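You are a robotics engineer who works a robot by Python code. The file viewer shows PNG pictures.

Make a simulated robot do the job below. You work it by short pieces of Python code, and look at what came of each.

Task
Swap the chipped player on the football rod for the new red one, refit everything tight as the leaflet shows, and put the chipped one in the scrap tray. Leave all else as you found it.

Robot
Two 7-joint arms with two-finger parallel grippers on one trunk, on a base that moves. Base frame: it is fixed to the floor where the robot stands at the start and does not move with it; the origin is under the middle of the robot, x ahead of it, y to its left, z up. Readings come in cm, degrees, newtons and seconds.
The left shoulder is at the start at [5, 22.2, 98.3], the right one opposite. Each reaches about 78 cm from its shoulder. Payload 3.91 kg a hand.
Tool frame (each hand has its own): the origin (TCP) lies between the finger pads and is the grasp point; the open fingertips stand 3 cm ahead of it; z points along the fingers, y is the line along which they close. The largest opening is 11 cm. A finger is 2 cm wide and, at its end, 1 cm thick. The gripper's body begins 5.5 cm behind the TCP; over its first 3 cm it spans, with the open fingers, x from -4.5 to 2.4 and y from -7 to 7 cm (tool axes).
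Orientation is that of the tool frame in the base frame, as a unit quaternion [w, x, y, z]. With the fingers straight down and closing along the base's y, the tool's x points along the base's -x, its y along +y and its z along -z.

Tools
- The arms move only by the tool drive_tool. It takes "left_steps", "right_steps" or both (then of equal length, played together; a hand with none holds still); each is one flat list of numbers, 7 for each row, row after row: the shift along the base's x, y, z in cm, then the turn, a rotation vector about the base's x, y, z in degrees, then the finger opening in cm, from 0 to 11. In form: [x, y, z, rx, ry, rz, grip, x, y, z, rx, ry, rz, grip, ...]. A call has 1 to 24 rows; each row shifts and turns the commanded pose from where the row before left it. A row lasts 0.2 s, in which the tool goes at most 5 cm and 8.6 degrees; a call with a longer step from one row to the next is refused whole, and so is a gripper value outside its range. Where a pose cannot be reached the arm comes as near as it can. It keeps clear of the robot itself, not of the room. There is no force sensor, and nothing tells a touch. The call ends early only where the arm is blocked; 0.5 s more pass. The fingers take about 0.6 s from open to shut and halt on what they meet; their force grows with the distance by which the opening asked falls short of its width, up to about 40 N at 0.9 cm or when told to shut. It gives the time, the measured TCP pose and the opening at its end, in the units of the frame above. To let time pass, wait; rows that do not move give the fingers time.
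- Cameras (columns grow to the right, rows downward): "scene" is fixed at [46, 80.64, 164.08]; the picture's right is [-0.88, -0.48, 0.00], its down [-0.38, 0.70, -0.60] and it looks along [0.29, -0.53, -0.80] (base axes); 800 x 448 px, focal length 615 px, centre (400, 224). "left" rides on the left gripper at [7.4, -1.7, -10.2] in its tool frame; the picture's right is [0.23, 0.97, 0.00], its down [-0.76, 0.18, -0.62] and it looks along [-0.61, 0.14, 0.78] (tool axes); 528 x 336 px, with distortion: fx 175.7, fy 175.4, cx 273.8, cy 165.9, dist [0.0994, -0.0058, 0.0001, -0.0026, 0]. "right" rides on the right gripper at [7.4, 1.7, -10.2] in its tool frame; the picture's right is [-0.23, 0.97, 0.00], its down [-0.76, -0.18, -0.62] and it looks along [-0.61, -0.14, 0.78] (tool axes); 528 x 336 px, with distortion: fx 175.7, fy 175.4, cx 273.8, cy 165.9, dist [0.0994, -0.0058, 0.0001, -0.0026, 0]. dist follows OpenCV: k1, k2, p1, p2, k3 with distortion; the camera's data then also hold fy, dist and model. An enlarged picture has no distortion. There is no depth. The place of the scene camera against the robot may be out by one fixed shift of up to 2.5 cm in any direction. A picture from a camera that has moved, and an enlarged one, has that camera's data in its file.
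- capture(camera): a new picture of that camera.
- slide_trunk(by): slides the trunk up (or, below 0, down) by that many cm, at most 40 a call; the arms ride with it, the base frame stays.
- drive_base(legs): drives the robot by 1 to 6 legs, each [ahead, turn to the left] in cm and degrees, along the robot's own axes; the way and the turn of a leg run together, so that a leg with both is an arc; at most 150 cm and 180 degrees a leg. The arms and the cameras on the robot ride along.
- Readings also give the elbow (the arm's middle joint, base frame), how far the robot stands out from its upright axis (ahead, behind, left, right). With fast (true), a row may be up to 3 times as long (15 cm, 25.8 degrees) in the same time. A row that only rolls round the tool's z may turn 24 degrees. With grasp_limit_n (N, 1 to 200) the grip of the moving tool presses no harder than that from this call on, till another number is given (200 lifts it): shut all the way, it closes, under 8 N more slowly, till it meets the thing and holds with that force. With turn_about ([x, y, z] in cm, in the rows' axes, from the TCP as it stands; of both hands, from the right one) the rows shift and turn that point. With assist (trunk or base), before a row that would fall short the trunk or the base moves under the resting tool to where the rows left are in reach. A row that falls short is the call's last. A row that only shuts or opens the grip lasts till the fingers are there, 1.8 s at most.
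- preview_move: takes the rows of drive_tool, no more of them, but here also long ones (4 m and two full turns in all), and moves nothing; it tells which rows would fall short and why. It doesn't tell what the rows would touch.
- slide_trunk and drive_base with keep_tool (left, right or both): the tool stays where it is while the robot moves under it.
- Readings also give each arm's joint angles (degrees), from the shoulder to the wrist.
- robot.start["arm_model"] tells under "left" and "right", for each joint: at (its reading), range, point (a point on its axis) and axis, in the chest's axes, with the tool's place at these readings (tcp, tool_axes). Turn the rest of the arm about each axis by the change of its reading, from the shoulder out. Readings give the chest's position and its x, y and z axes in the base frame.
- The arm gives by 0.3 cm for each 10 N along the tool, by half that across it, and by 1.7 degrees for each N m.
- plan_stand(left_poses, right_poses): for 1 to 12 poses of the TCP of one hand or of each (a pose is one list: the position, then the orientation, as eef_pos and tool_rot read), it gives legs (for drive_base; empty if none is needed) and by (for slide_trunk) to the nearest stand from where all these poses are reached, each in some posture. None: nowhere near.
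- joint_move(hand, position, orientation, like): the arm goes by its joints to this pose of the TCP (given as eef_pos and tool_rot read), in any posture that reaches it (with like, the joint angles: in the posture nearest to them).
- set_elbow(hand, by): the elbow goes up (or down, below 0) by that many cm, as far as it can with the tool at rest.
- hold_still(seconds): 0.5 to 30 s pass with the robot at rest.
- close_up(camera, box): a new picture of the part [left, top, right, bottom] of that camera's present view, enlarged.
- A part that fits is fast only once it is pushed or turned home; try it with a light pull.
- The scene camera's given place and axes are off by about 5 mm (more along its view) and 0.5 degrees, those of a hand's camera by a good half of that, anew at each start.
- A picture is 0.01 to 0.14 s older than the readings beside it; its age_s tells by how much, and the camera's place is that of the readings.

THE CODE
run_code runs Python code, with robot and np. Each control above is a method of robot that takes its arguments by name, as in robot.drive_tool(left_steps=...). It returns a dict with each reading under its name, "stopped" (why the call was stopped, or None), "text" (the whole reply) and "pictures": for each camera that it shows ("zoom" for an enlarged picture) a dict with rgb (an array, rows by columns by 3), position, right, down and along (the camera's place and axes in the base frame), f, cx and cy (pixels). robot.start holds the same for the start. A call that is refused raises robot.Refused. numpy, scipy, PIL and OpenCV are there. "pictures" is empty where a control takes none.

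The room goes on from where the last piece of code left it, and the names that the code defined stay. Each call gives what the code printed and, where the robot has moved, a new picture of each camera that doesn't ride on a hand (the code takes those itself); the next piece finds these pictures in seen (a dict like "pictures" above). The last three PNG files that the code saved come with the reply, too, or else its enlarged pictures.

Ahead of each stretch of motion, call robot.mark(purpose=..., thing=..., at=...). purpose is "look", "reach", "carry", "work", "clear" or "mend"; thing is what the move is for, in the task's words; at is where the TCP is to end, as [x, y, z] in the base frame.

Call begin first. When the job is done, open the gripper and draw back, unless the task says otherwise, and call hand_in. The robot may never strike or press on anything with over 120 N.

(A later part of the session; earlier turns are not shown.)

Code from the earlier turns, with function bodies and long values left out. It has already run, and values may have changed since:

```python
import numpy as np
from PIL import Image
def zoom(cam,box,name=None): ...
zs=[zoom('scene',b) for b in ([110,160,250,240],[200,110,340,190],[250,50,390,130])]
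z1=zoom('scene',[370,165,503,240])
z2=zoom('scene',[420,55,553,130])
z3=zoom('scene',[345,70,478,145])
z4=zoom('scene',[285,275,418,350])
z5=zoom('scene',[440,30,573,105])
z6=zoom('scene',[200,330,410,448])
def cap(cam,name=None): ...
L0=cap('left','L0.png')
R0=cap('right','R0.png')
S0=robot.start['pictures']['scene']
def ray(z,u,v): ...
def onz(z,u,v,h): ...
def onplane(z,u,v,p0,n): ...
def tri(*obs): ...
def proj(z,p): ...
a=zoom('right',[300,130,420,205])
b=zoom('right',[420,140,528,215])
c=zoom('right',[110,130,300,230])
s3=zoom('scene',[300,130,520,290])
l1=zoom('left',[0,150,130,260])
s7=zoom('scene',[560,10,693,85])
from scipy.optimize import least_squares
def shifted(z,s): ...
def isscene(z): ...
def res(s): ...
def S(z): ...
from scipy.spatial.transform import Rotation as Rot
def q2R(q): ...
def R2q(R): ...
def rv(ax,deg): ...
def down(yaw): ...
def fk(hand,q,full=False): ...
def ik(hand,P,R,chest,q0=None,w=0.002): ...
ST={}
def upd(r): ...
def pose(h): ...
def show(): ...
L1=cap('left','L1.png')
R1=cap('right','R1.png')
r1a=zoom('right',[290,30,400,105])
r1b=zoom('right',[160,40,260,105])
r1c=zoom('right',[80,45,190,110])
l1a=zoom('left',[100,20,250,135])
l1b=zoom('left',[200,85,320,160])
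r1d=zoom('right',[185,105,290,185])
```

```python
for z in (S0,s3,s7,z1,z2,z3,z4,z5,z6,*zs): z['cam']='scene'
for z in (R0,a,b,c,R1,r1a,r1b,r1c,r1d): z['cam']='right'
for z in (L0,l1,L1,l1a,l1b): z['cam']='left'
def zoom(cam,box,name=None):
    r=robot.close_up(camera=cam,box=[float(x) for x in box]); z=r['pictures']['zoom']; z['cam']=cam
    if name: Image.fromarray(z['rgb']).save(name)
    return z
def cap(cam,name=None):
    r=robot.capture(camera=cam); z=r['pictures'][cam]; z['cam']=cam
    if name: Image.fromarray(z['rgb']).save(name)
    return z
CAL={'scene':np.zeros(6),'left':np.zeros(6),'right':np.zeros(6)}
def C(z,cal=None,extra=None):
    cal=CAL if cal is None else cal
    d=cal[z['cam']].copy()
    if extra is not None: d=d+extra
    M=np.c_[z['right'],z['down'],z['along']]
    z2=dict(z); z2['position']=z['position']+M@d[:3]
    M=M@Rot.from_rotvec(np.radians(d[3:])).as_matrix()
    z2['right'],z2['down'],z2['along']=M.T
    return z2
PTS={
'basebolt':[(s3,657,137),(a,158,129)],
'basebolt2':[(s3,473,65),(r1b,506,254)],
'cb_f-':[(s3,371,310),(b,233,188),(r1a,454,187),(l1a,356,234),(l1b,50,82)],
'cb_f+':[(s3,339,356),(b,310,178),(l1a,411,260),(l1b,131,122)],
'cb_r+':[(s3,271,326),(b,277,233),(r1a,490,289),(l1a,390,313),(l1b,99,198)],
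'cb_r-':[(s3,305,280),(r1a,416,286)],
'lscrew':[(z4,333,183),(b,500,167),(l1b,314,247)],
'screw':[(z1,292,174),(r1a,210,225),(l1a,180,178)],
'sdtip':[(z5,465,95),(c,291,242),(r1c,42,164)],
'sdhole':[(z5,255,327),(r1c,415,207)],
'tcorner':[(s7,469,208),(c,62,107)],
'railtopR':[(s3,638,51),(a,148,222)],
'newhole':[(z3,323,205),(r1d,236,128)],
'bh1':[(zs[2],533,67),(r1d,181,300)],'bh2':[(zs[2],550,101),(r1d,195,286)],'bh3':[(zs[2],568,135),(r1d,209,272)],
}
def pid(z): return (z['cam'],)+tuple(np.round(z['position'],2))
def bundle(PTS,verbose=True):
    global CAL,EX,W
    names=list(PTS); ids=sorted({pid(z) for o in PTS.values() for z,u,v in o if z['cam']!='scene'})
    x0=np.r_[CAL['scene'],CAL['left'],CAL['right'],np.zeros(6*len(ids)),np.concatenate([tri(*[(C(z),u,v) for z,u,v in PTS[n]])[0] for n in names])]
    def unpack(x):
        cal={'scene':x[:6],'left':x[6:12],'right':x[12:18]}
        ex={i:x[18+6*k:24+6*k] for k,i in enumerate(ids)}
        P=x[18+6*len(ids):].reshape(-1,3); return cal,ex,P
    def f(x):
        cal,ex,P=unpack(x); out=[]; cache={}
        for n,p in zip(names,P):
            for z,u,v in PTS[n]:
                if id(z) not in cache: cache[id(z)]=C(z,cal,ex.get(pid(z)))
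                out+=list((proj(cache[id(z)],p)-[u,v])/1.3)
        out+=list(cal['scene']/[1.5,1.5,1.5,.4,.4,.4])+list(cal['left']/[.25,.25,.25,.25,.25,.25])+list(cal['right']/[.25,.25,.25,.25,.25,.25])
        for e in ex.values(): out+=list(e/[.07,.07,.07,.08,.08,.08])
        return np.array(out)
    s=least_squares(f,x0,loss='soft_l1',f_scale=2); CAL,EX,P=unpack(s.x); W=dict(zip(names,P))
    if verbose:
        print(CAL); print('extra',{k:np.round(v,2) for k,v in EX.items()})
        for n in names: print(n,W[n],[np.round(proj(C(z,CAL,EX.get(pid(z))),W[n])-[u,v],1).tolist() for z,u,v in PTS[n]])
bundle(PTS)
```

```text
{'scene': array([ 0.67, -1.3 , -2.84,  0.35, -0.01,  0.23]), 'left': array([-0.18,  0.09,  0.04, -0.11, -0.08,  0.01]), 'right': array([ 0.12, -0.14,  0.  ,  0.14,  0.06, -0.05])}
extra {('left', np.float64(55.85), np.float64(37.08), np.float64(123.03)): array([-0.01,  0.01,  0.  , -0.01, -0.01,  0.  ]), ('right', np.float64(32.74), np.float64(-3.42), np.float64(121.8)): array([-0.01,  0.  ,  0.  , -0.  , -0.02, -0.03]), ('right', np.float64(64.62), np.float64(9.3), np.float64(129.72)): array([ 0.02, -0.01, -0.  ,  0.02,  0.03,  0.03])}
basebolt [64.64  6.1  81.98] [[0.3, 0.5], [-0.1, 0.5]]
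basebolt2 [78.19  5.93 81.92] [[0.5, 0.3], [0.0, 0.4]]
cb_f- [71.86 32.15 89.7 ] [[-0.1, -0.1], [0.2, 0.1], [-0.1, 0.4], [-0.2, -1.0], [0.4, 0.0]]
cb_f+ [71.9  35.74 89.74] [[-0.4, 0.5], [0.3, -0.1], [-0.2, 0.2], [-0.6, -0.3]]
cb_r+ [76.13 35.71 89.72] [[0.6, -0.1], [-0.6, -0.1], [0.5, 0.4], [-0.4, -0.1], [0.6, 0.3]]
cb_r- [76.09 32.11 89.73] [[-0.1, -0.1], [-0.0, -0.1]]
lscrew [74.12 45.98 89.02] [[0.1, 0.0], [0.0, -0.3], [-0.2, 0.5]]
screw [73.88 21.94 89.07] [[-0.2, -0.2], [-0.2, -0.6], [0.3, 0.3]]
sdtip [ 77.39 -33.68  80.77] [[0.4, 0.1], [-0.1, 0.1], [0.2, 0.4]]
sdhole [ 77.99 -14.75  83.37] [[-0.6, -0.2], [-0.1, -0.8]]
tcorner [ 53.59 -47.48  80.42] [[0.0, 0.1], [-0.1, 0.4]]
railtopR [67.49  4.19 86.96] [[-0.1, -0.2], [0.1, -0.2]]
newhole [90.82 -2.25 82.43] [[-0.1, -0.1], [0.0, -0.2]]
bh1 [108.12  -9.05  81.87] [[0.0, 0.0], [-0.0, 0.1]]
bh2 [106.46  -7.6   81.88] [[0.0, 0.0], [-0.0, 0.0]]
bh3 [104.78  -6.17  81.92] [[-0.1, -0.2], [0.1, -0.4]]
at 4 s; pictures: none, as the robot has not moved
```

```python
def CC(z): return C(z,CAL,EX.get(pid(z)))
RD=np.array([0.0105,1,0]);RD/=np.linalg.norm(RD); RN=np.array([RD[1],-RD[0],0])
R0p=np.array([74.0,33.95,87.5])
for nm,(z,u,v) in {'b':(b,380,165.5),'r1a':(r1a,50,209.5),'r1a2':(r1a,300,222),'r1b':(r1b,420,179),'l1a':(l1a,280,213),'l1b':(l1b,215,191)}.items(): print(nm,onplane(CC(z),u,v,R0p,RN))
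def width(z,e1,e2,h):
    p=onz(CC(z),(e1[0]+e2[0])/2,(e1[1]+e2[1])/2,h); o,d1=ray(CC(z),*e1); _,d2=ray(CC(z),*e2)
    return p,round(np.linalg.norm(p-o)*np.arccos(d1@d2),2)
for nm,(z,e1,e2) in {'rod':(r1b,(420,161),(419,197)),'collar':(r1b,(362,137),(361,214)),'waist':(r1b,(335,139),(334,209)),'mid':(r1b,(250,127),(249,212)),'bulge':(r1b,(155,118),(154,213)),'end':(r1b,(100,124),(99,192)),'bump':(r1a,(120,178),(117,247)),'bump2':(r1a,(160,180),(157,249))}.items(): print(nm,width(z,e1,e2,87.4))
print('handle ends',onz(CC(r1b),374,175,87.4),onz(CC(r1b),87,158,87.4))
print('bumper ends',onz(CC(r1a),112,212,87.4),onz(CC(r1a),172,215,88.7))
for nm,(e1,e2) in {'neck':((258,150),(258,209)),'waist':((290,153),(288,211)),'mid':((370,151),(368,225)),'butt':((428,154),(426,230))}.items(): print('sd',nm,width(r1c,e1,e2,81.7))
print('sd ends',onz(CC(r1c),236,178,81.5),onz(CC(r1c),464,195,81.9))
print('torso',[onz(CC(r1a),u,v,88.6) for u,v in [(178,157),(252,161),(233,263),(166,260)]])
import shutil
im=Image.fromarray(r1a['rgb']).crop((90,0,290,320)).resize((600,960),Image.LANCZOS); im.save('t.png')
```

```text
b [74.08 41.39 87.82]
r1a [73.8  14.7  87.68]
r1a2 [73.92 26.57 87.8 ]
r1b [73.67  2.92 87.78]
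l1a [73.93 27.16 87.52]
l1b [74.07 40.5  88.1 ]
rod (array([73.76,  2.84, 87.4 ]), np.float64(1.33))
collar (array([73.71,  0.47, 87.4 ]), np.float64(2.84))
waist (array([73.69, -0.63, 87.4 ]), np.float64(2.59))
mid (array([73.63, -4.08, 87.4 ]), np.float64(3.14))
bulge (array([73.61, -7.92, 87.4 ]), np.float64(3.52))
end (array([ 73.41, -10.08,  87.4 ]), np.float64(2.51))
bump (array([73.88, 18.  , 87.4 ]), np.float64(2.95))
bump2 (array([73.91, 19.91, 87.4 ]), np.float64(2.96))
handle ends [73.67  0.98 87.4 ] [ 73.42 -10.58  87.4 ]
bumper ends [73.87 17.69 87.4 ] [73.62 20.22 88.7 ]
sd neck (array([ 77.49, -22.82,  81.7 ]), np.float64(2.68))
sd waist (array([ 77.55, -21.36,  81.7 ]), np.float64(2.65))
sd mid (array([ 77.7 , -17.59,  81.7 ]), np.float64(3.38))
sd butt (array([ 77.79, -14.82,  81.7 ]), np.float64(3.47))
sd ends [ 77.51 -23.99  81.5 ] [ 77.82 -12.97  81.9 ]
torso [array([71.26, 20.02, 88.6 ]), array([71.31, 23.35, 88.6 ]), array([75.66, 23.59, 88.6 ]), array([75.63, 20.36, 88.6 ])]
at 4 s; pictures: t.png
```

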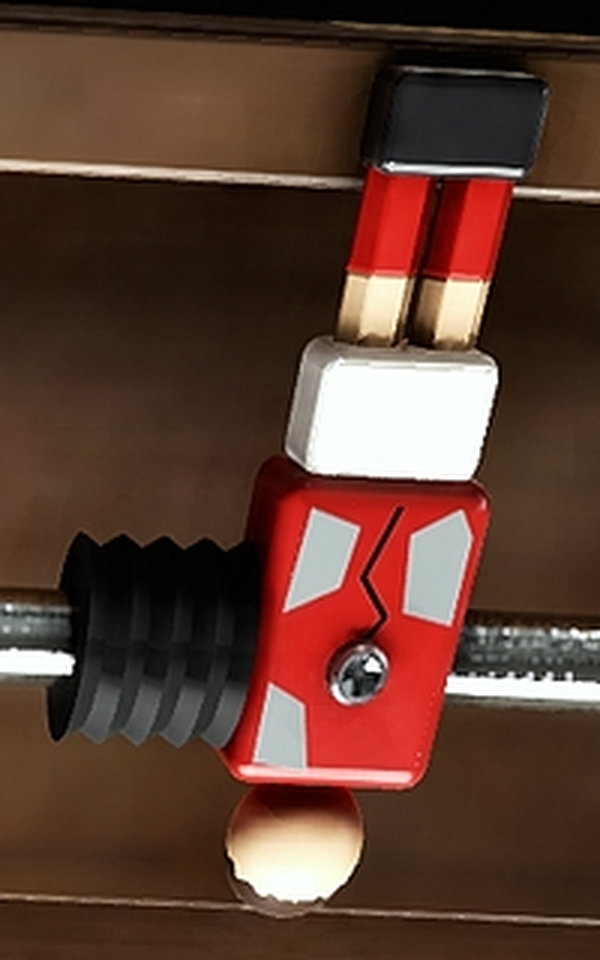

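```python
from scipy.spatial.transform import Slerp
CMD={h:[*pose(h),11.0] for h in('left','right')}
def ease(n,mode='both'):
    t=np.linspace(0,1,n+1)
    if mode=='lin' or n<3: return t[1:]
    tm=(t[1:]+t[:-1])/2; v=np.ones(n)
    k=min(0.3,2.0/n)
    if mode in('both','in'): v=np.minimum(v,tm/k*0.85+0.15)
    if mode in('both','out'): v=np.minimum(v,(1-tm)/k*0.85+0.15)
    return np.cumsum(v)/v.sum()
def seg(st,p=None,R=None,g=None,via=(),v=4.0,w=7.5,n=None,mode='both',rspan=(0,1),gspan=(0,1)):
    """poses along a Bezier from state st"""
    p0,R0_,g0=st; p=p0 if p is None else np.array(p,float); R=R0_ if R is None else R; g=g0 if g is None else g
    cp=[p0]+[np.array(x,float) for x in via]+[p]
    def bez(t):
        q=list(cp)
        while len(q)>1: q=[(1-t)*q[i]+t*q[i+1] for i in range(len(q)-1)]
        return q[0]
    tt=np.linspace(0,1,201); B=np.array([bez(t) for t in tt]); s=np.r_[0,np.cumsum(np.linalg.norm(np.diff(B,axis=0),axis=1))]
    rvec=Rot.from_matrix(R@R0_.T).as_rotvec()
    def make(n):
        out=[]
        for u in ease(n,mode):
            pp=np.array([np.interp(u*s[-1],s,B[:,i]) for i in range(3)]) if s[-1]>1e-9 else p
            ur=np.clip((u-rspan[0])/(rspan[1]-rspan[0]),0,1); ug=np.clip((u-gspan[0])/(gspan[1]-gspan[0]),0,1)
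            out.append([pp,Rot.from_rotvec(rvec*ur).as_matrix()@R0_,g0+(g-g0)*ug])
        return out
    if n is not None: return make(n)
    n=1
    while True:
        o=make(n); oo=[st]+o
        if all(np.linalg.norm(y[0]-x[0])<=v+1e-6 and np.degrees(Rot.from_matrix(y[1]@x[1].T).magnitude())<=w+1e-6 for x,y in zip(oo[:-1],oo[1:])): return o
        n+=1
def chain(h,*specs):
    st=CMD[h]; out=[]
    for sp in specs:
        o=seg(st,**sp); out+=o; st=o[-1]
    return out
def torows(st,poses):
    rows=[]
    for p in poses:
        rows.append(list(p[0]-st[0])+list(np.degrees(Rot.from_matrix(p[1]@st[1].T).as_rotvec()))+[float(np.clip(p[2],0,11))]); st=p
    return rows
def prep(left,right):
    d={h:list(x) for h,x in(('left',left),('right',right)) if x}
    n=max(len(x) for x in d.values())
    for h in d: d[h]+= [d[h][-1]]*(n-len(d[h]))
    return d,n
def pv(left=None,right=None):
    d,n=prep(left,right); k=int(np.ceil(n/24))
    idx=sorted(set(list(range(k-1,n,k))+[n-1]))
    kw={h+'_steps':[float(x) for r_ in torows(CMD[h],[d[h][i] for i in idx]) for x in r_] for h in d}
    r=robot.preview_move(**kw); print(n,'rows;',r['text']); return r
def err(h):
    p,R=pose(h); return p-CMD[h][0],np.degrees(Rot.from_matrix(R@CMD[h][1].T).as_rotvec())
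def run(left=None,right=None,quiet=False,**opt):
    d,n=prep(left,right)
    for i in range(0,n,24):
        kw={h+'_steps':[float(x) for r_ in torows(CMD[h],d[h][i:i+24]) for x in r_] for h in d}
        r=upd(robot.drive_tool(**kw,**opt))
        for h in d: CMD[h]=list(d[h][i:i+24][-1])
        if r.get('stopped'): print(r['text']); return r
    if not quiet:
        for h in d: print(h,'pos',ST[h+'_eef_pos'],'err',*err(h),'grip',ST[h+'_grip_width'],'q',ST[h+'_joint angles'],'t',ST['time_s'])
    return r
def rodp(y,dz=0): return np.array([74.0+0.0105*(y-33.95),y,87.7+dz])
RY=-0.6
Rh=down(-90+RY)
rt=chain('right',dict(p=rodp(-7.3,8.5),R=Rh,g=7.0,via=[[73,-3,112]]))
lt=seg(CMD['left'],p=[52,37,101],n=len(rt))
pv(left=lt,right=rt)
```

```text
16 rows; every row is in reach
at 4 s; pictures: scene
```

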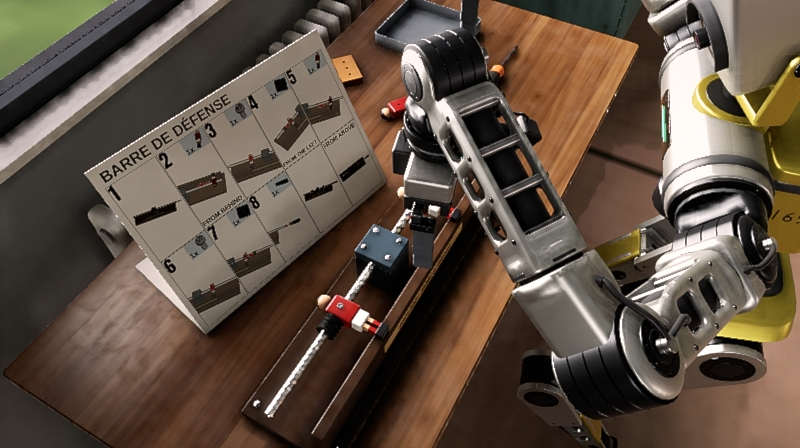

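```python
robot.mark(purpose='reach',thing='rod handle',at=rodp(-7.3,1.8).tolist())
run(left=lt,right=rt); show()
R2=cap('right','R2.png')
r2a=zoom('right',[150,20,370,200])
```

```text
left pos [52.14, 36.9, 101.06] err [ 0.14 -0.1   0.06] [0.   0.   0.11] grip 11.01 q [130.4, 73.5, -100.1, 133.5, -61.7, 102.7, -117.8] t 7.4
right pos [73.81, -7.44, 96.11] err [ 0.24 -0.14 -0.09] [ 0.16  0.49 -0.05] grip 7.06 q [134.6, 52.2, -125.3, 118.5, -65.8, 80.4, -18.4] t 7.4
left [52.14, 36.9, 101.06] [0.0, -0.132, 0.991, 0.0] grip 11.01 q [130.4, 73.5, -100.1, 133.5, -61.7, 102.7, -117.8] elb [31.77, 56.2, 112.93]
right [73.81, -7.44, 96.11] [-0.004, 0.711, 0.703, -0.002] grip 7.06 q [134.6, 52.2, -125.3, 118.5, -65.8, 80.4, -18.4] elb [62.69, -34.02, 118.85]
t 7.4 base [32.36, 4.53, 15.0] chest [32.26, 4.3, 106.31]
at 7 s; pictures: scene, R2.png
```

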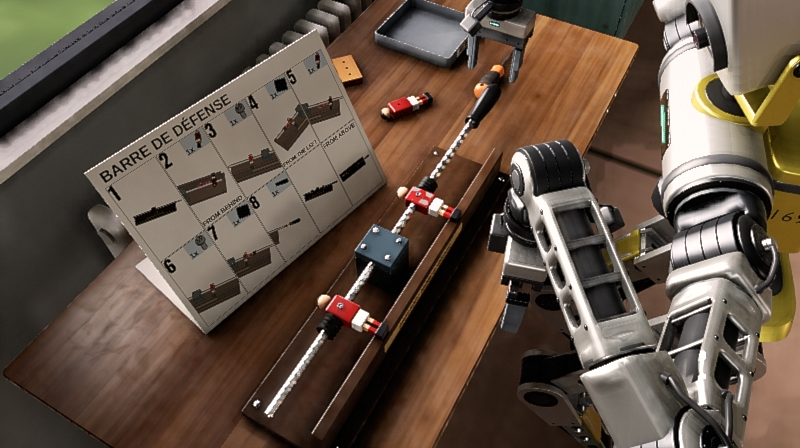

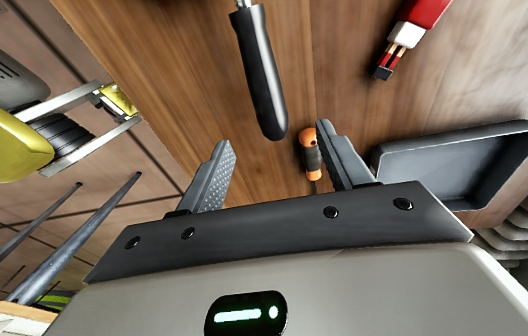

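```python
from PIL import ImageDraw
def draw(z,pts,name,lines=(),scale=1,raw=False):
    im=Image.fromarray(z['rgb']); im=im.resize((im.width*scale,im.height*scale),Image.LANCZOS); d=ImageDraw.Draw(im); zc=z if raw else CC(z)
    f=lambda p:(proj(zc,p)+0.5)*scale-0.5
    for p in pts:
        u,v=f(p); d.line([u-4,v,u+4,v],fill=(0,255,0)); d.line([u,v-4,u,v+4],fill=(0,255,0))
    for p,q in lines: d.line([*f(p),*f(q)],fill=(0,255,255))
    im.save(name)
def fingerpts(h):
    p,R=pose(h); g=ST[h+'_grip_width']
    return [p+R@np.array([x,s*g/2,3]) for s in(-1,1) for x in(-1,1)]
r2a=zoom('right',[170,0,400,190]); s8=zoom('scene',[430,35,563,110])
hp=[rodp(y) for y in(0.98,-4,-7.5,-10.6)]
draw(r2a,fingerpts('right')+hp,'a.png',lines=[(rodp(3)+[s*.66,0,0],rodp(1)+[s*.66,0,0]) for s in(-1,1)]+[(rodp(-7)+[s*1.75,0,0],rodp(-8)+[s*1.75,0,0]) for s in(-1,1)],scale=2)
draw(s8,fingerpts('right')+hp,'b.png')
```

```text
at 7 s; pictures: a.png, b.png
```

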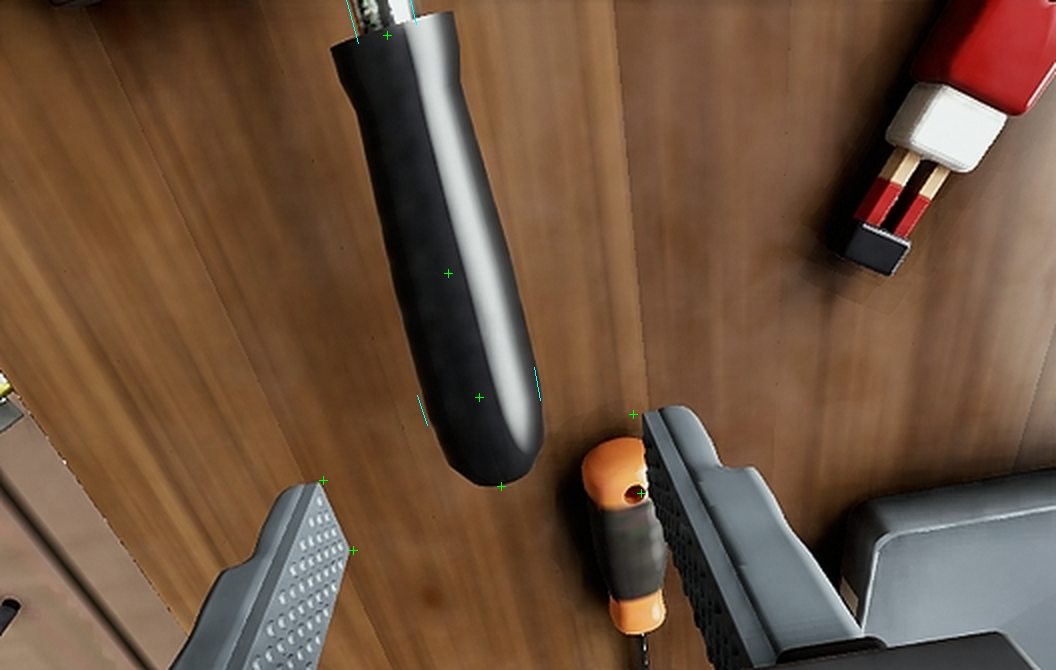

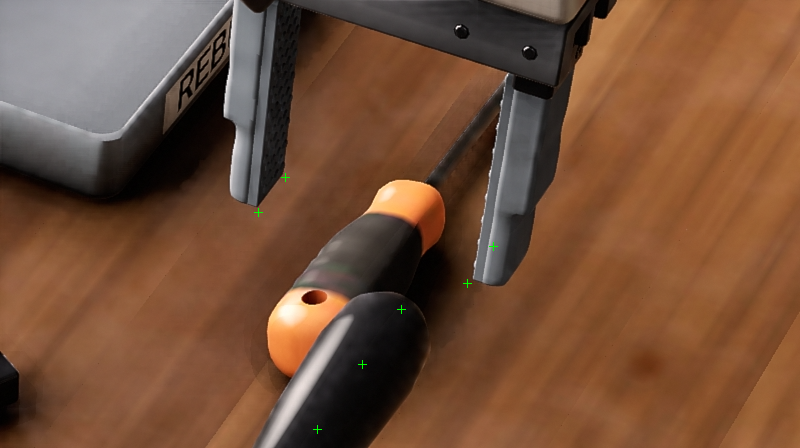

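```python
run(right=chain('right',dict(p=[73.48,-7.25,89.55],g=5.5,v=2.5)))
run(right=chain('right',dict(g=0,n=1)))
R3=cap('right'); r3a=zoom('right',[150,0,400,200],'a.png'); s9=zoom('scene',[420,60,553,135],'b.png')
```

```text
right pos [73.58, -7.24, 89.32] err [ 0.1   0.01 -0.23] [0.   0.32 0.03] grip 5.49 q [123.9, 53.0, -125.8, 121.3, -76.2, 73.8, -14.4] t 8.6
right pos [73.6, -7.48, 89.36] err [ 0.12 -0.23 -0.19] [0.   0.49 0.11] grip 3.28 q [124.0, 53.2, -125.7, 121.4, -76.1, 74.0, -14.6] t 9.6
at 10 s; pictures: scene, a.png, b.png
```

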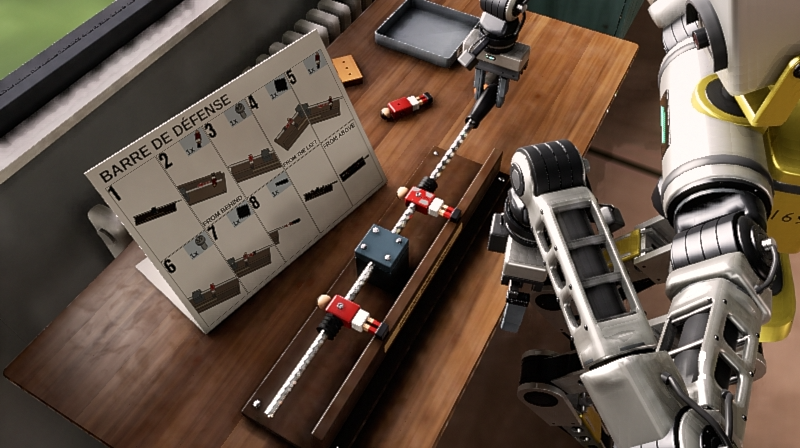

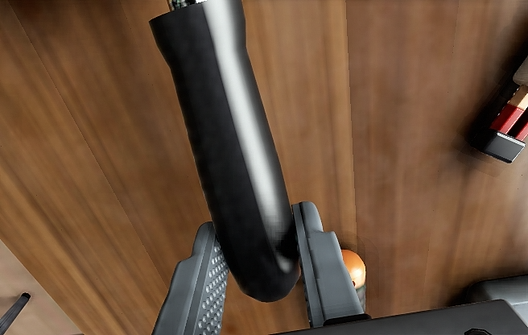

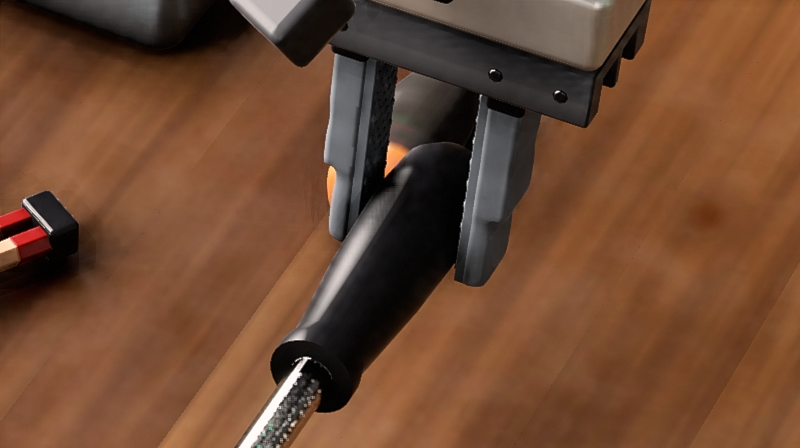

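```python
HG=[x.copy() if hasattr(x,'copy') else x for x in CMD['right']]  # handle home grasp
robot.mark(purpose='work',thing='rod handle (pull off)',at=(HG[0]-RD*10).tolist())
run(right=chain('right',dict(p=HG[0]-RD*2.0,v=0.5)))
r4a=zoom('right',[150,0,400,200],'a.png'); s10=zoom('scene',[420,60,553,135],'b.png')
```

```text
right pos [73.55, -9.32, 89.46] err [ 0.09 -0.07 -0.09] [0.08 0.4  0.11] grip 3.28 q [122.6, 58.5, -123.4, 122.5, -78.1, 77.3, -16.9] t 11.1
at 11 s; pictures: scene, a.png, b.png
```

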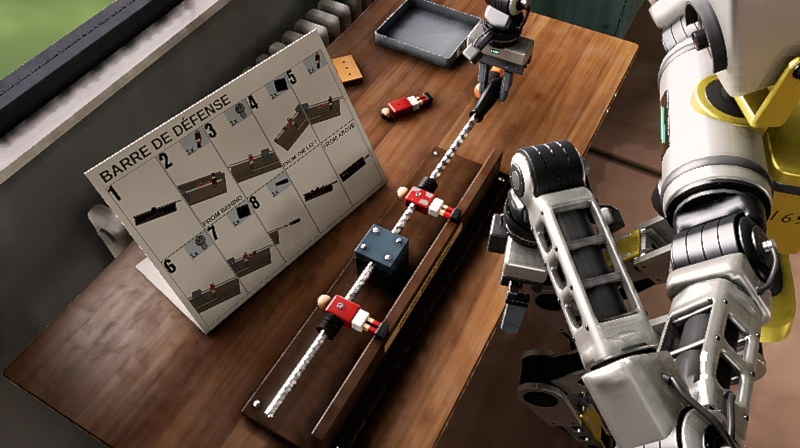

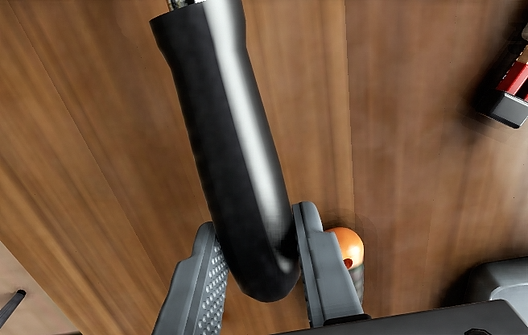

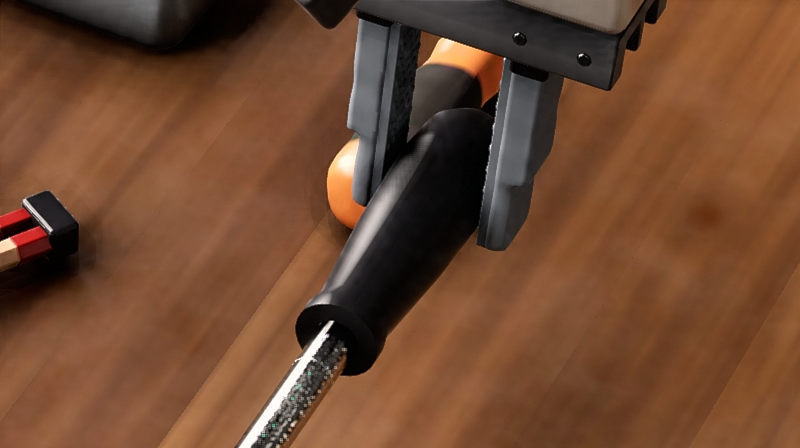

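```python
run(right=chain('right',dict(p=HG[0]-RD*10.0,v=1.6)))
r5a=zoom('right',[150,0,400,200],'a.png'); s11=zoom('scene',[420,60,553,135],'b.png')
```

```text
right pos [73.52, -17.36, 89.3] err [ 0.14 -0.11 -0.25] [-0.08  0.24 -0.05] grip 3.28 q [125.9, 76.2, -124.7, 124.4, -82.9, 85.8, -29.0] t 13.1
at 13 s; pictures: scene, a.png, b.png
```

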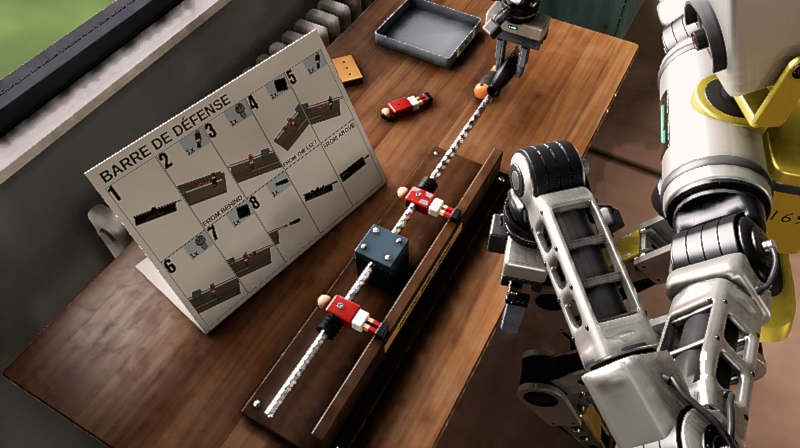

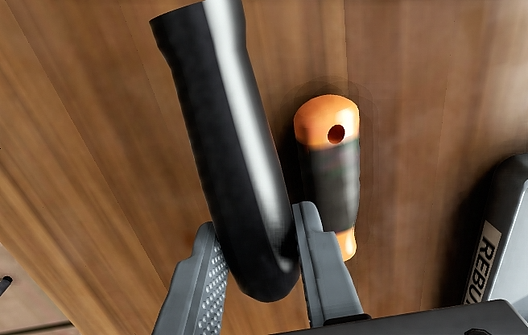

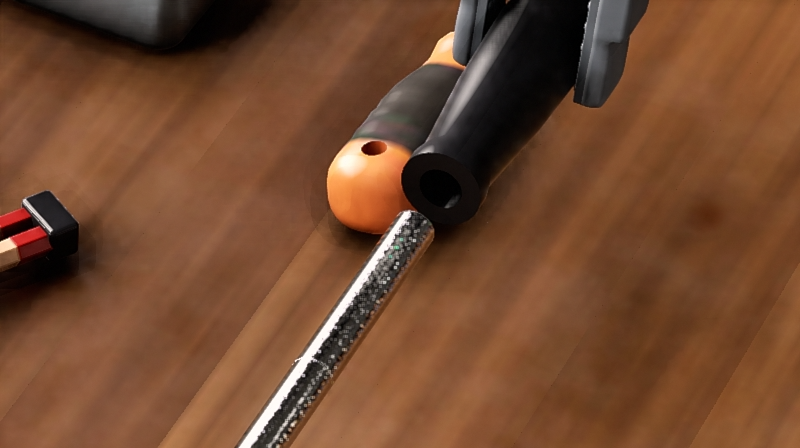

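```python
Rh_t=rv([1,0,0],-2.4)@Rh
HP=np.array([68.5,-27,83.55])
robot.mark(purpose='carry',thing='rod handle',at=HP.tolist())
tr=chain('right',dict(p=HP+[0,0,0.8],R=Rh_t,via=[[71,-24,90],[68.5,-27,88]],v=3),dict(p=HP,n=2,mode='lin'))
run(right=tr)
r6a=zoom('right',[150,0,400,200],'a.png'); s12=zoom('scene',[480,30,613,105],'b.png')
```

```text
right pos [68.67, -27.13, 83.62] err [ 0.17 -0.13  0.07] [ 0.37  0.09 -0.05] grip 3.28 q [113.9, 102.1, -118.4, 130.5, -98.2, 90.9, -44.8] t 15.2
at 15 s; pictures: scene, a.png, b.png
```

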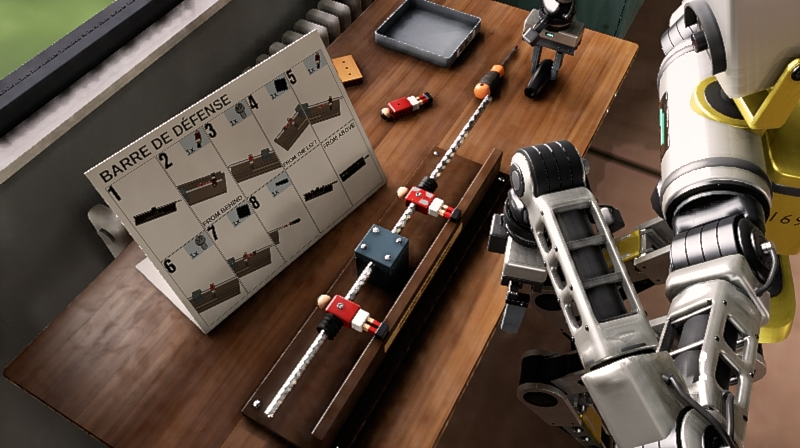

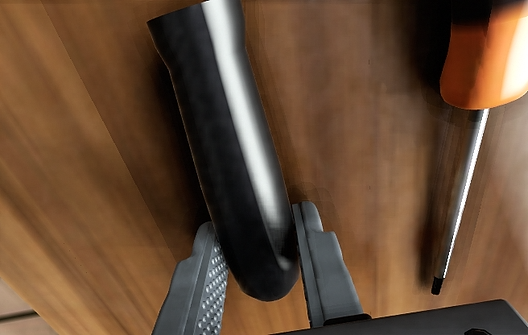

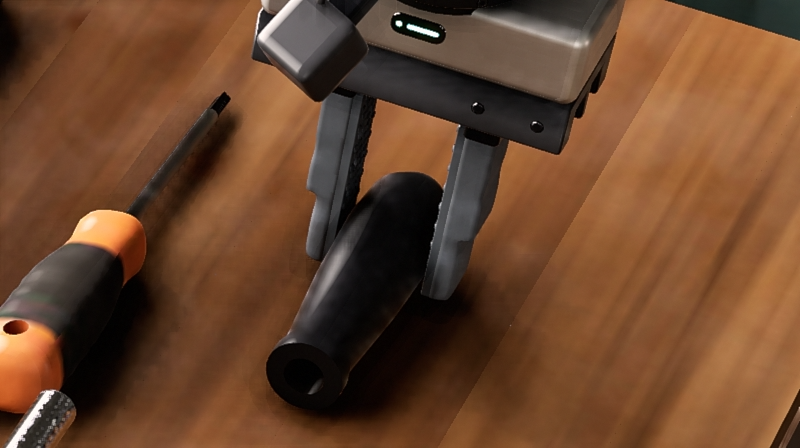

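```python
tipz=zoom('right',[335,130,390,190],'tip.png')
robot.mark(purpose='clear',thing='rod handle',at=(HP+[0,0,5]).tolist())
run(right=chain('right',dict(g=5.2,n=3,mode='lin')))
r7a=zoom('right',[150,0,400,200],'a.png')
BG=rodp(18.75,2.0)+[-0.1,0.05,0.1]
robot.mark(purpose='reach',thing='rubber bumper',at=BG.tolist())
tr=chain('right',dict(p=BG+[0,0,5.5],R=Rh,g=5.5,via=[HP+[0,0,16],[72,-10,98],BG+[0,-4,8]],v=4.5,rspan=(0.2,0.9)))
run(right=tr)
R8=cap('right','b.png')
```

```text
right pos [68.65, -27.07, 83.37] err [ 0.15 -0.07 -0.18] [ 0.13  0.17 -0.05] grip 5.18 q [113.6, 101.8, -118.6, 130.5, -98.6, 90.7, -44.5] t 16.0
right pos [73.99, 18.7, 95.19] err [ 0.25 -0.1  -0.11] [-0.16  0.33 -0.05] grip 5.52 q [110.3, 6.2, -101.0, 80.3, -68.3, 85.4, -3.1] t 20.2
at 20 s; pictures: scene, tip.png, a.png, b.png
```

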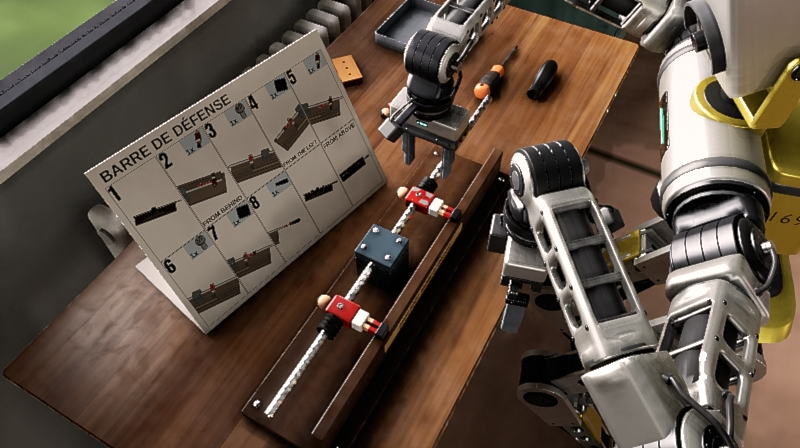

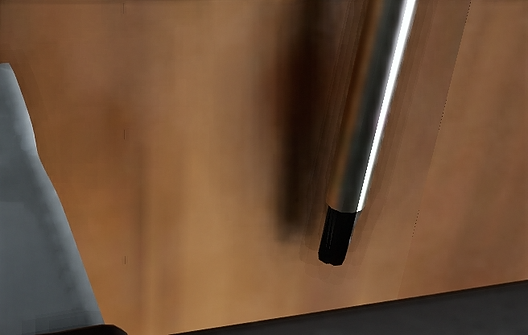

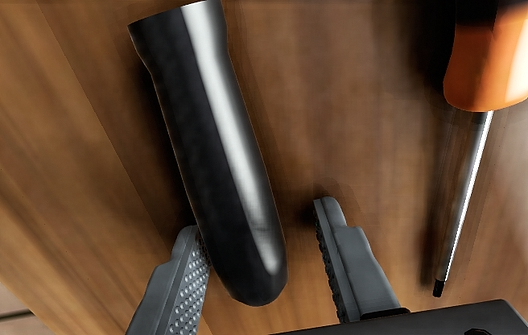

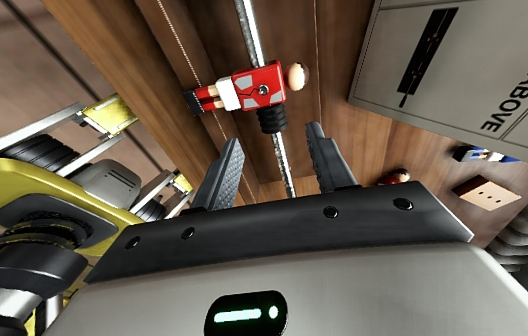

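```python
r8a=zoom('right',[175,40,335,160]); r8b=zoom('right',[235,70,295,110],'b.png'); s13=zoom('scene',[480,30,613,105],'c.png')
draw(r8a,[W['screw']]+[rodp(y) for y in(17.7,20.3)]+fingerpts('right'),'a.png',lines=[(rodp(28)+[s*.65,0,0],rodp(12)+[s*.65,0,0]) for s in(-1,1)],scale=2)
```

```text
at 20 s; pictures: b.png, c.png, a.png
```

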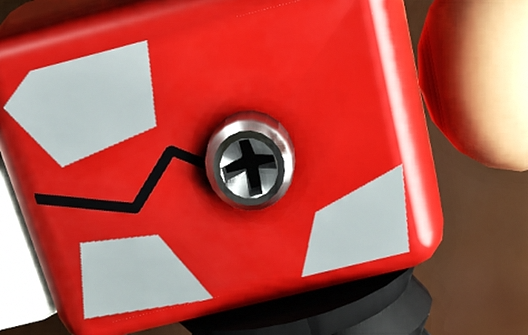

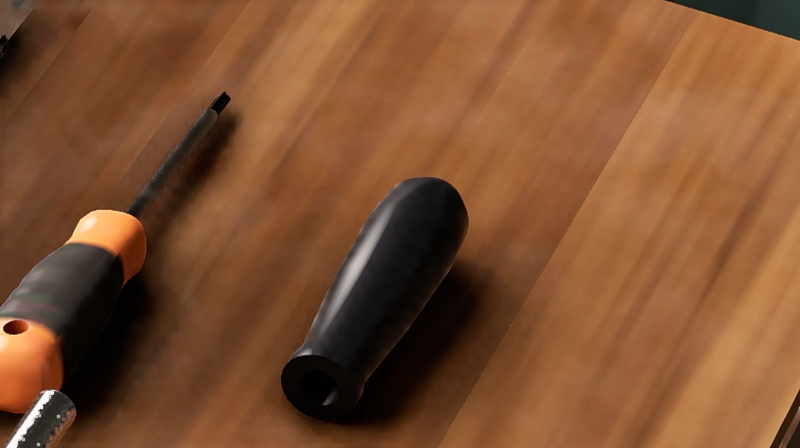

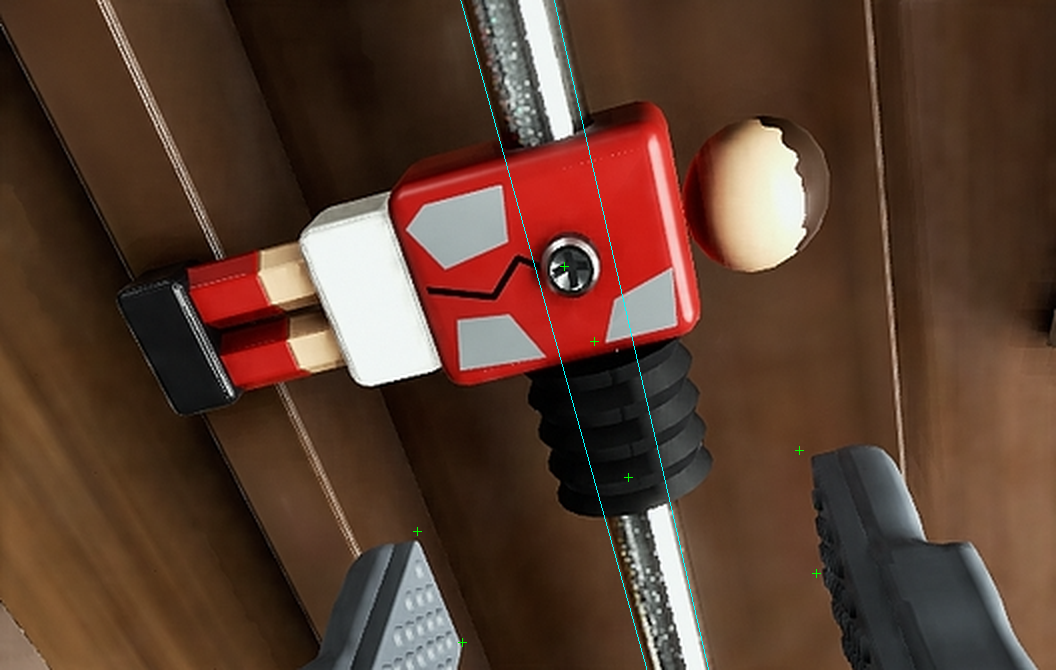

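```python
BG=np.array([73.70,18.8,89.8])
run(right=chain('right',dict(p=BG,g=5.0,v=2.2),dict(g=0,n=1)))
r9a=zoom('right',[190,70,370,200],'a.png'); s14=zoom('scene',[370,145,503,220],'b.png')
robot.mark(purpose='work',thing='rubber bumper (slide off)',at=(BG-RD*29).tolist())
run(right=chain('right',dict(p=BG-RD*2.0,v=0.6)))
r10a=zoom('right',[190,70,370,200],'c.png')
```

```text
right pos [73.97, 18.77, 89.69] err [ 0.27 -0.03 -0.11] [-0.08  0.24 -0.13] grip 2.86 q [106.4, 5.9, -105.5, 82.5, -71.4, 79.1, -1.7] t 21.8
right pos [73.91, 16.57, 89.55] err [ 0.23 -0.23 -0.25] [-0.08  0.24 -0.13] grip 2.86 q [107.0, 9.8, -105.9, 87.4, -72.0, 78.5, -0.9] t 23.2
at 23 s; pictures: scene, a.png, b.png, c.png
```

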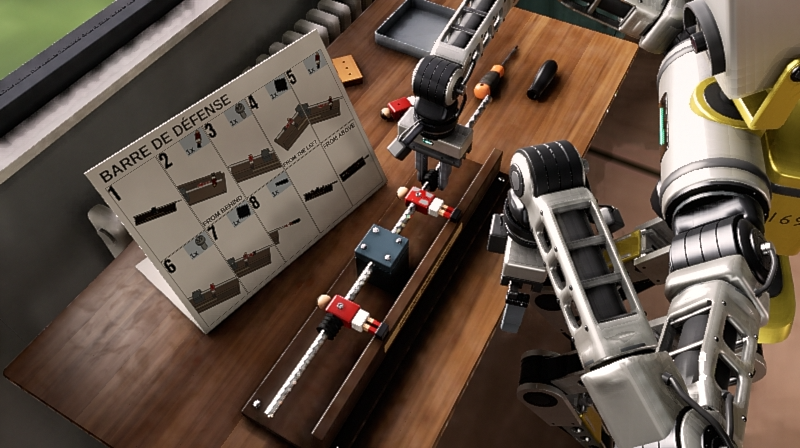

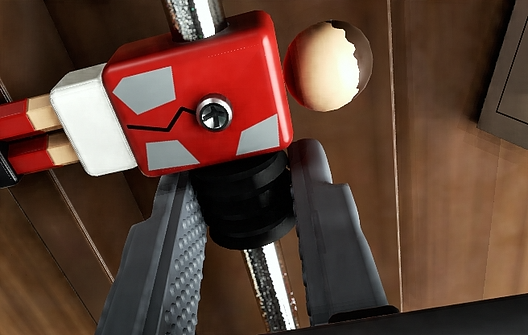

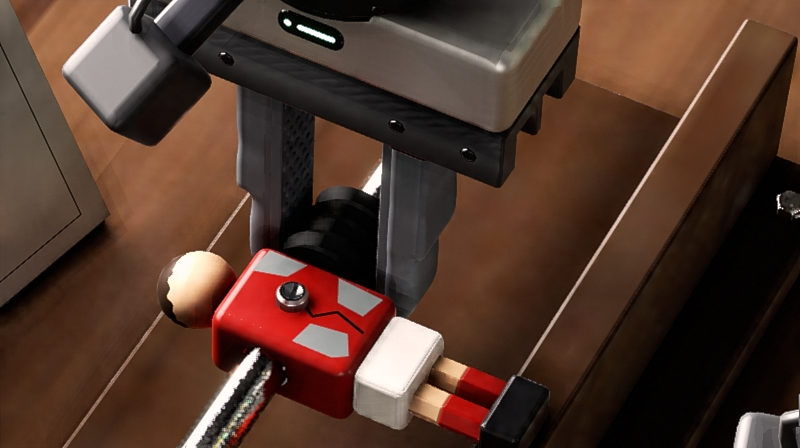

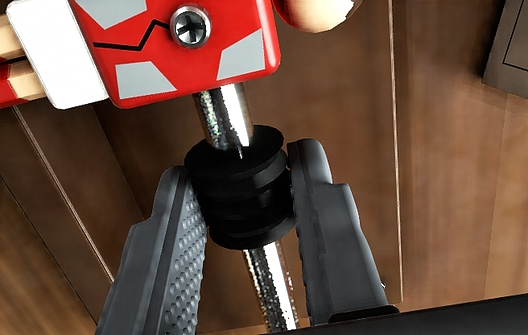

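```python
print(onz(CC(s11),416,222,87.7), onz(CC(s11),440,188,87.7))
Boff=BG-RD*28.8+[0.06,0,0]
run(right=chain('right',dict(p=Boff,v=2.2)))
r11a=zoom('right',[190,70,370,200],'a.png'); s15=zoom('scene',[420,60,553,135],'b.png')
```

```text
[73.62 -7.09 87.7 ] [73.59 -8.97 87.7 ]
right pos [73.55, -10.21, 89.61] err [ 0.09 -0.21 -0.19] [ 0.08  0.24 -0.05] grip 2.86 q [115.9, 62.5, -114.9, 123.4, -80.9, 82.2, -16.6] t 26.5
at 26 s; pictures: scene, a.png, b.png
```

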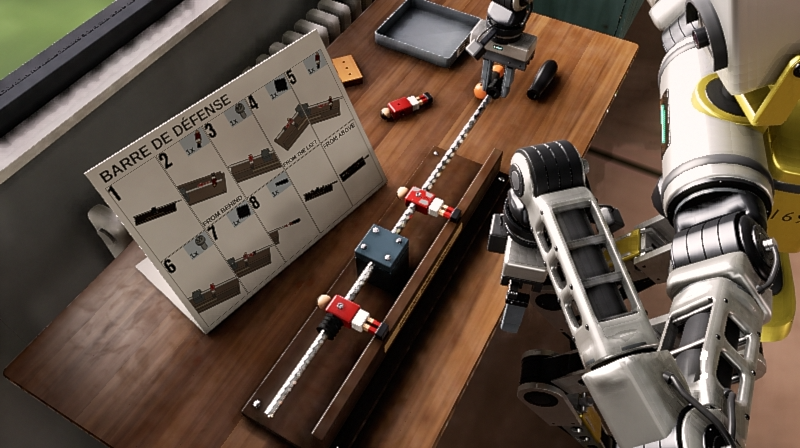

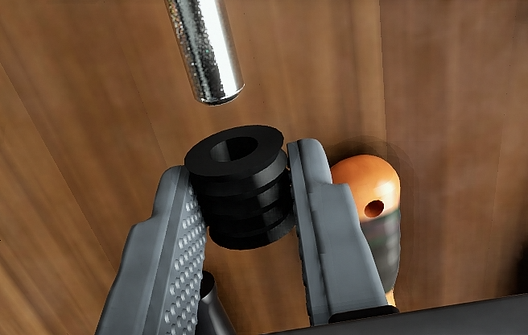

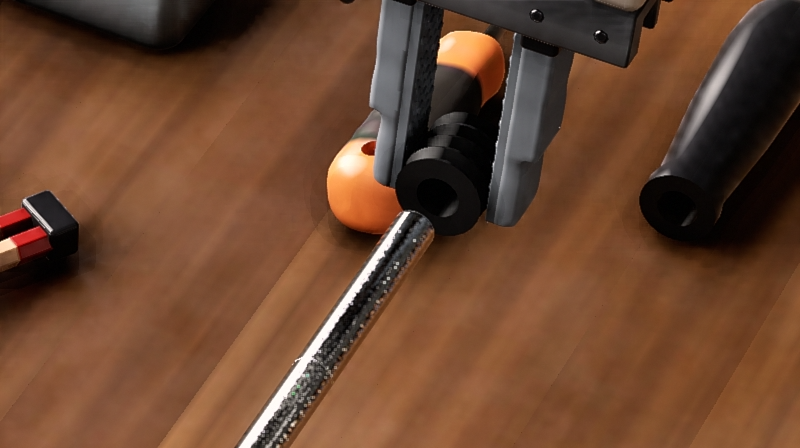

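```python
BP=np.array([67.5,-11.5,83.62])
robot.mark(purpose='carry',thing='rubber bumper',at=BP.tolist())
run(right=chain('right',dict(p=BP+[0,0,0.7],via=[[70,-11.5,90],[67.5,-11.5,88]],v=2.5),dict(p=BP,n=2,mode='lin')))
r12a=zoom('right',[190,70,370,200],'a.png')
robot.mark(purpose='clear',thing='rubber bumper',at=(BP+[0,0,5]).tolist())
CMD['right'][2]=2.6
run(right=chain('right',dict(g=3.5,n=3,mode='lin'),dict(n=1),dict(g=5.0,n=1)))
r13a=zoom('right',[190,70,370,200],'b.png')
```

```text
right pos [67.73, -11.44, 83.64] err [0.23 0.06 0.02] [ 0.32 -0.16 -0.13] grip 2.86 q [110.6, 68.5, -121.5, 136.5, -93.8, 75.9, -7.9] t 28.3
right pos [67.67, -11.62, 83.45] err [ 0.17 -0.12 -0.17] [ 0.24  0.08 -0.05] grip 5.03 q [110.2, 68.5, -121.7, 136.5, -94.1, 75.8, -7.8] t 29.9
at 30 s; pictures: scene, a.png, b.png
```

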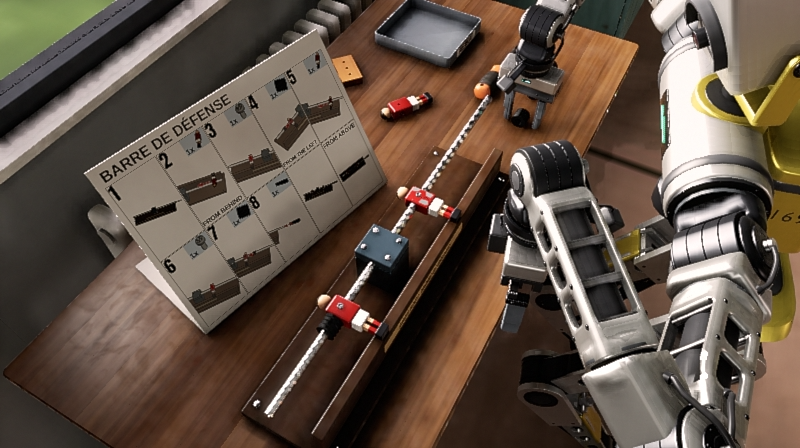

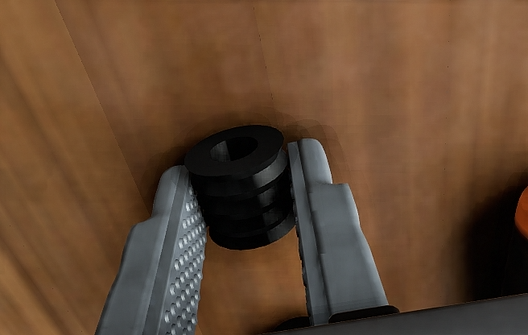

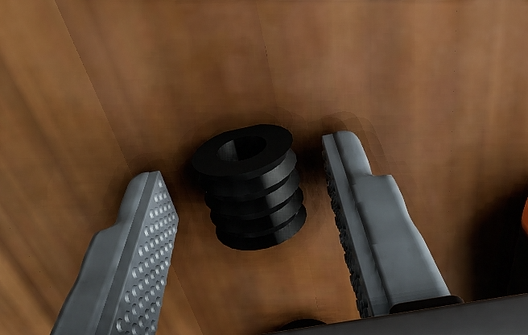

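```python
Rs=rv([1,0,0],2.8)@down(-90-1.2)
SG=np.array([77.45,-22.05,83.55])
robot.mark(purpose='reach',thing='screwdriver',at=SG.tolist())
run(right=chain('right',dict(p=SG+[0,0,5],R=Rs,g=5.5,via=[BP+[0,0,9],[74,-19,92]],v=3.5,rspan=(0.2,1))))
r14=zoom('right',[170,0,400,200]); s16=zoom('scene',[450,35,583,110],'b.png')
sdtip=W['sdtip']; sdbutt=np.array([77.82,-12.97,81.8]); 
draw(r14,[sdtip,sdbutt,W['sdhole']]+fingerpts('right'),'a.png',lines=[(sdtip,sdbutt)],scale=2)
```

```text
right pos [77.65, -22.1, 88.5] err [ 0.2  -0.05 -0.05] [0.12 0.13 0.07] grip 5.4 q [114.2, 81.2, -114.1, 113.1, -84.6, 86.5, -42.8] t 32.0
at 32 s; pictures: scene, b.png, a.png
```

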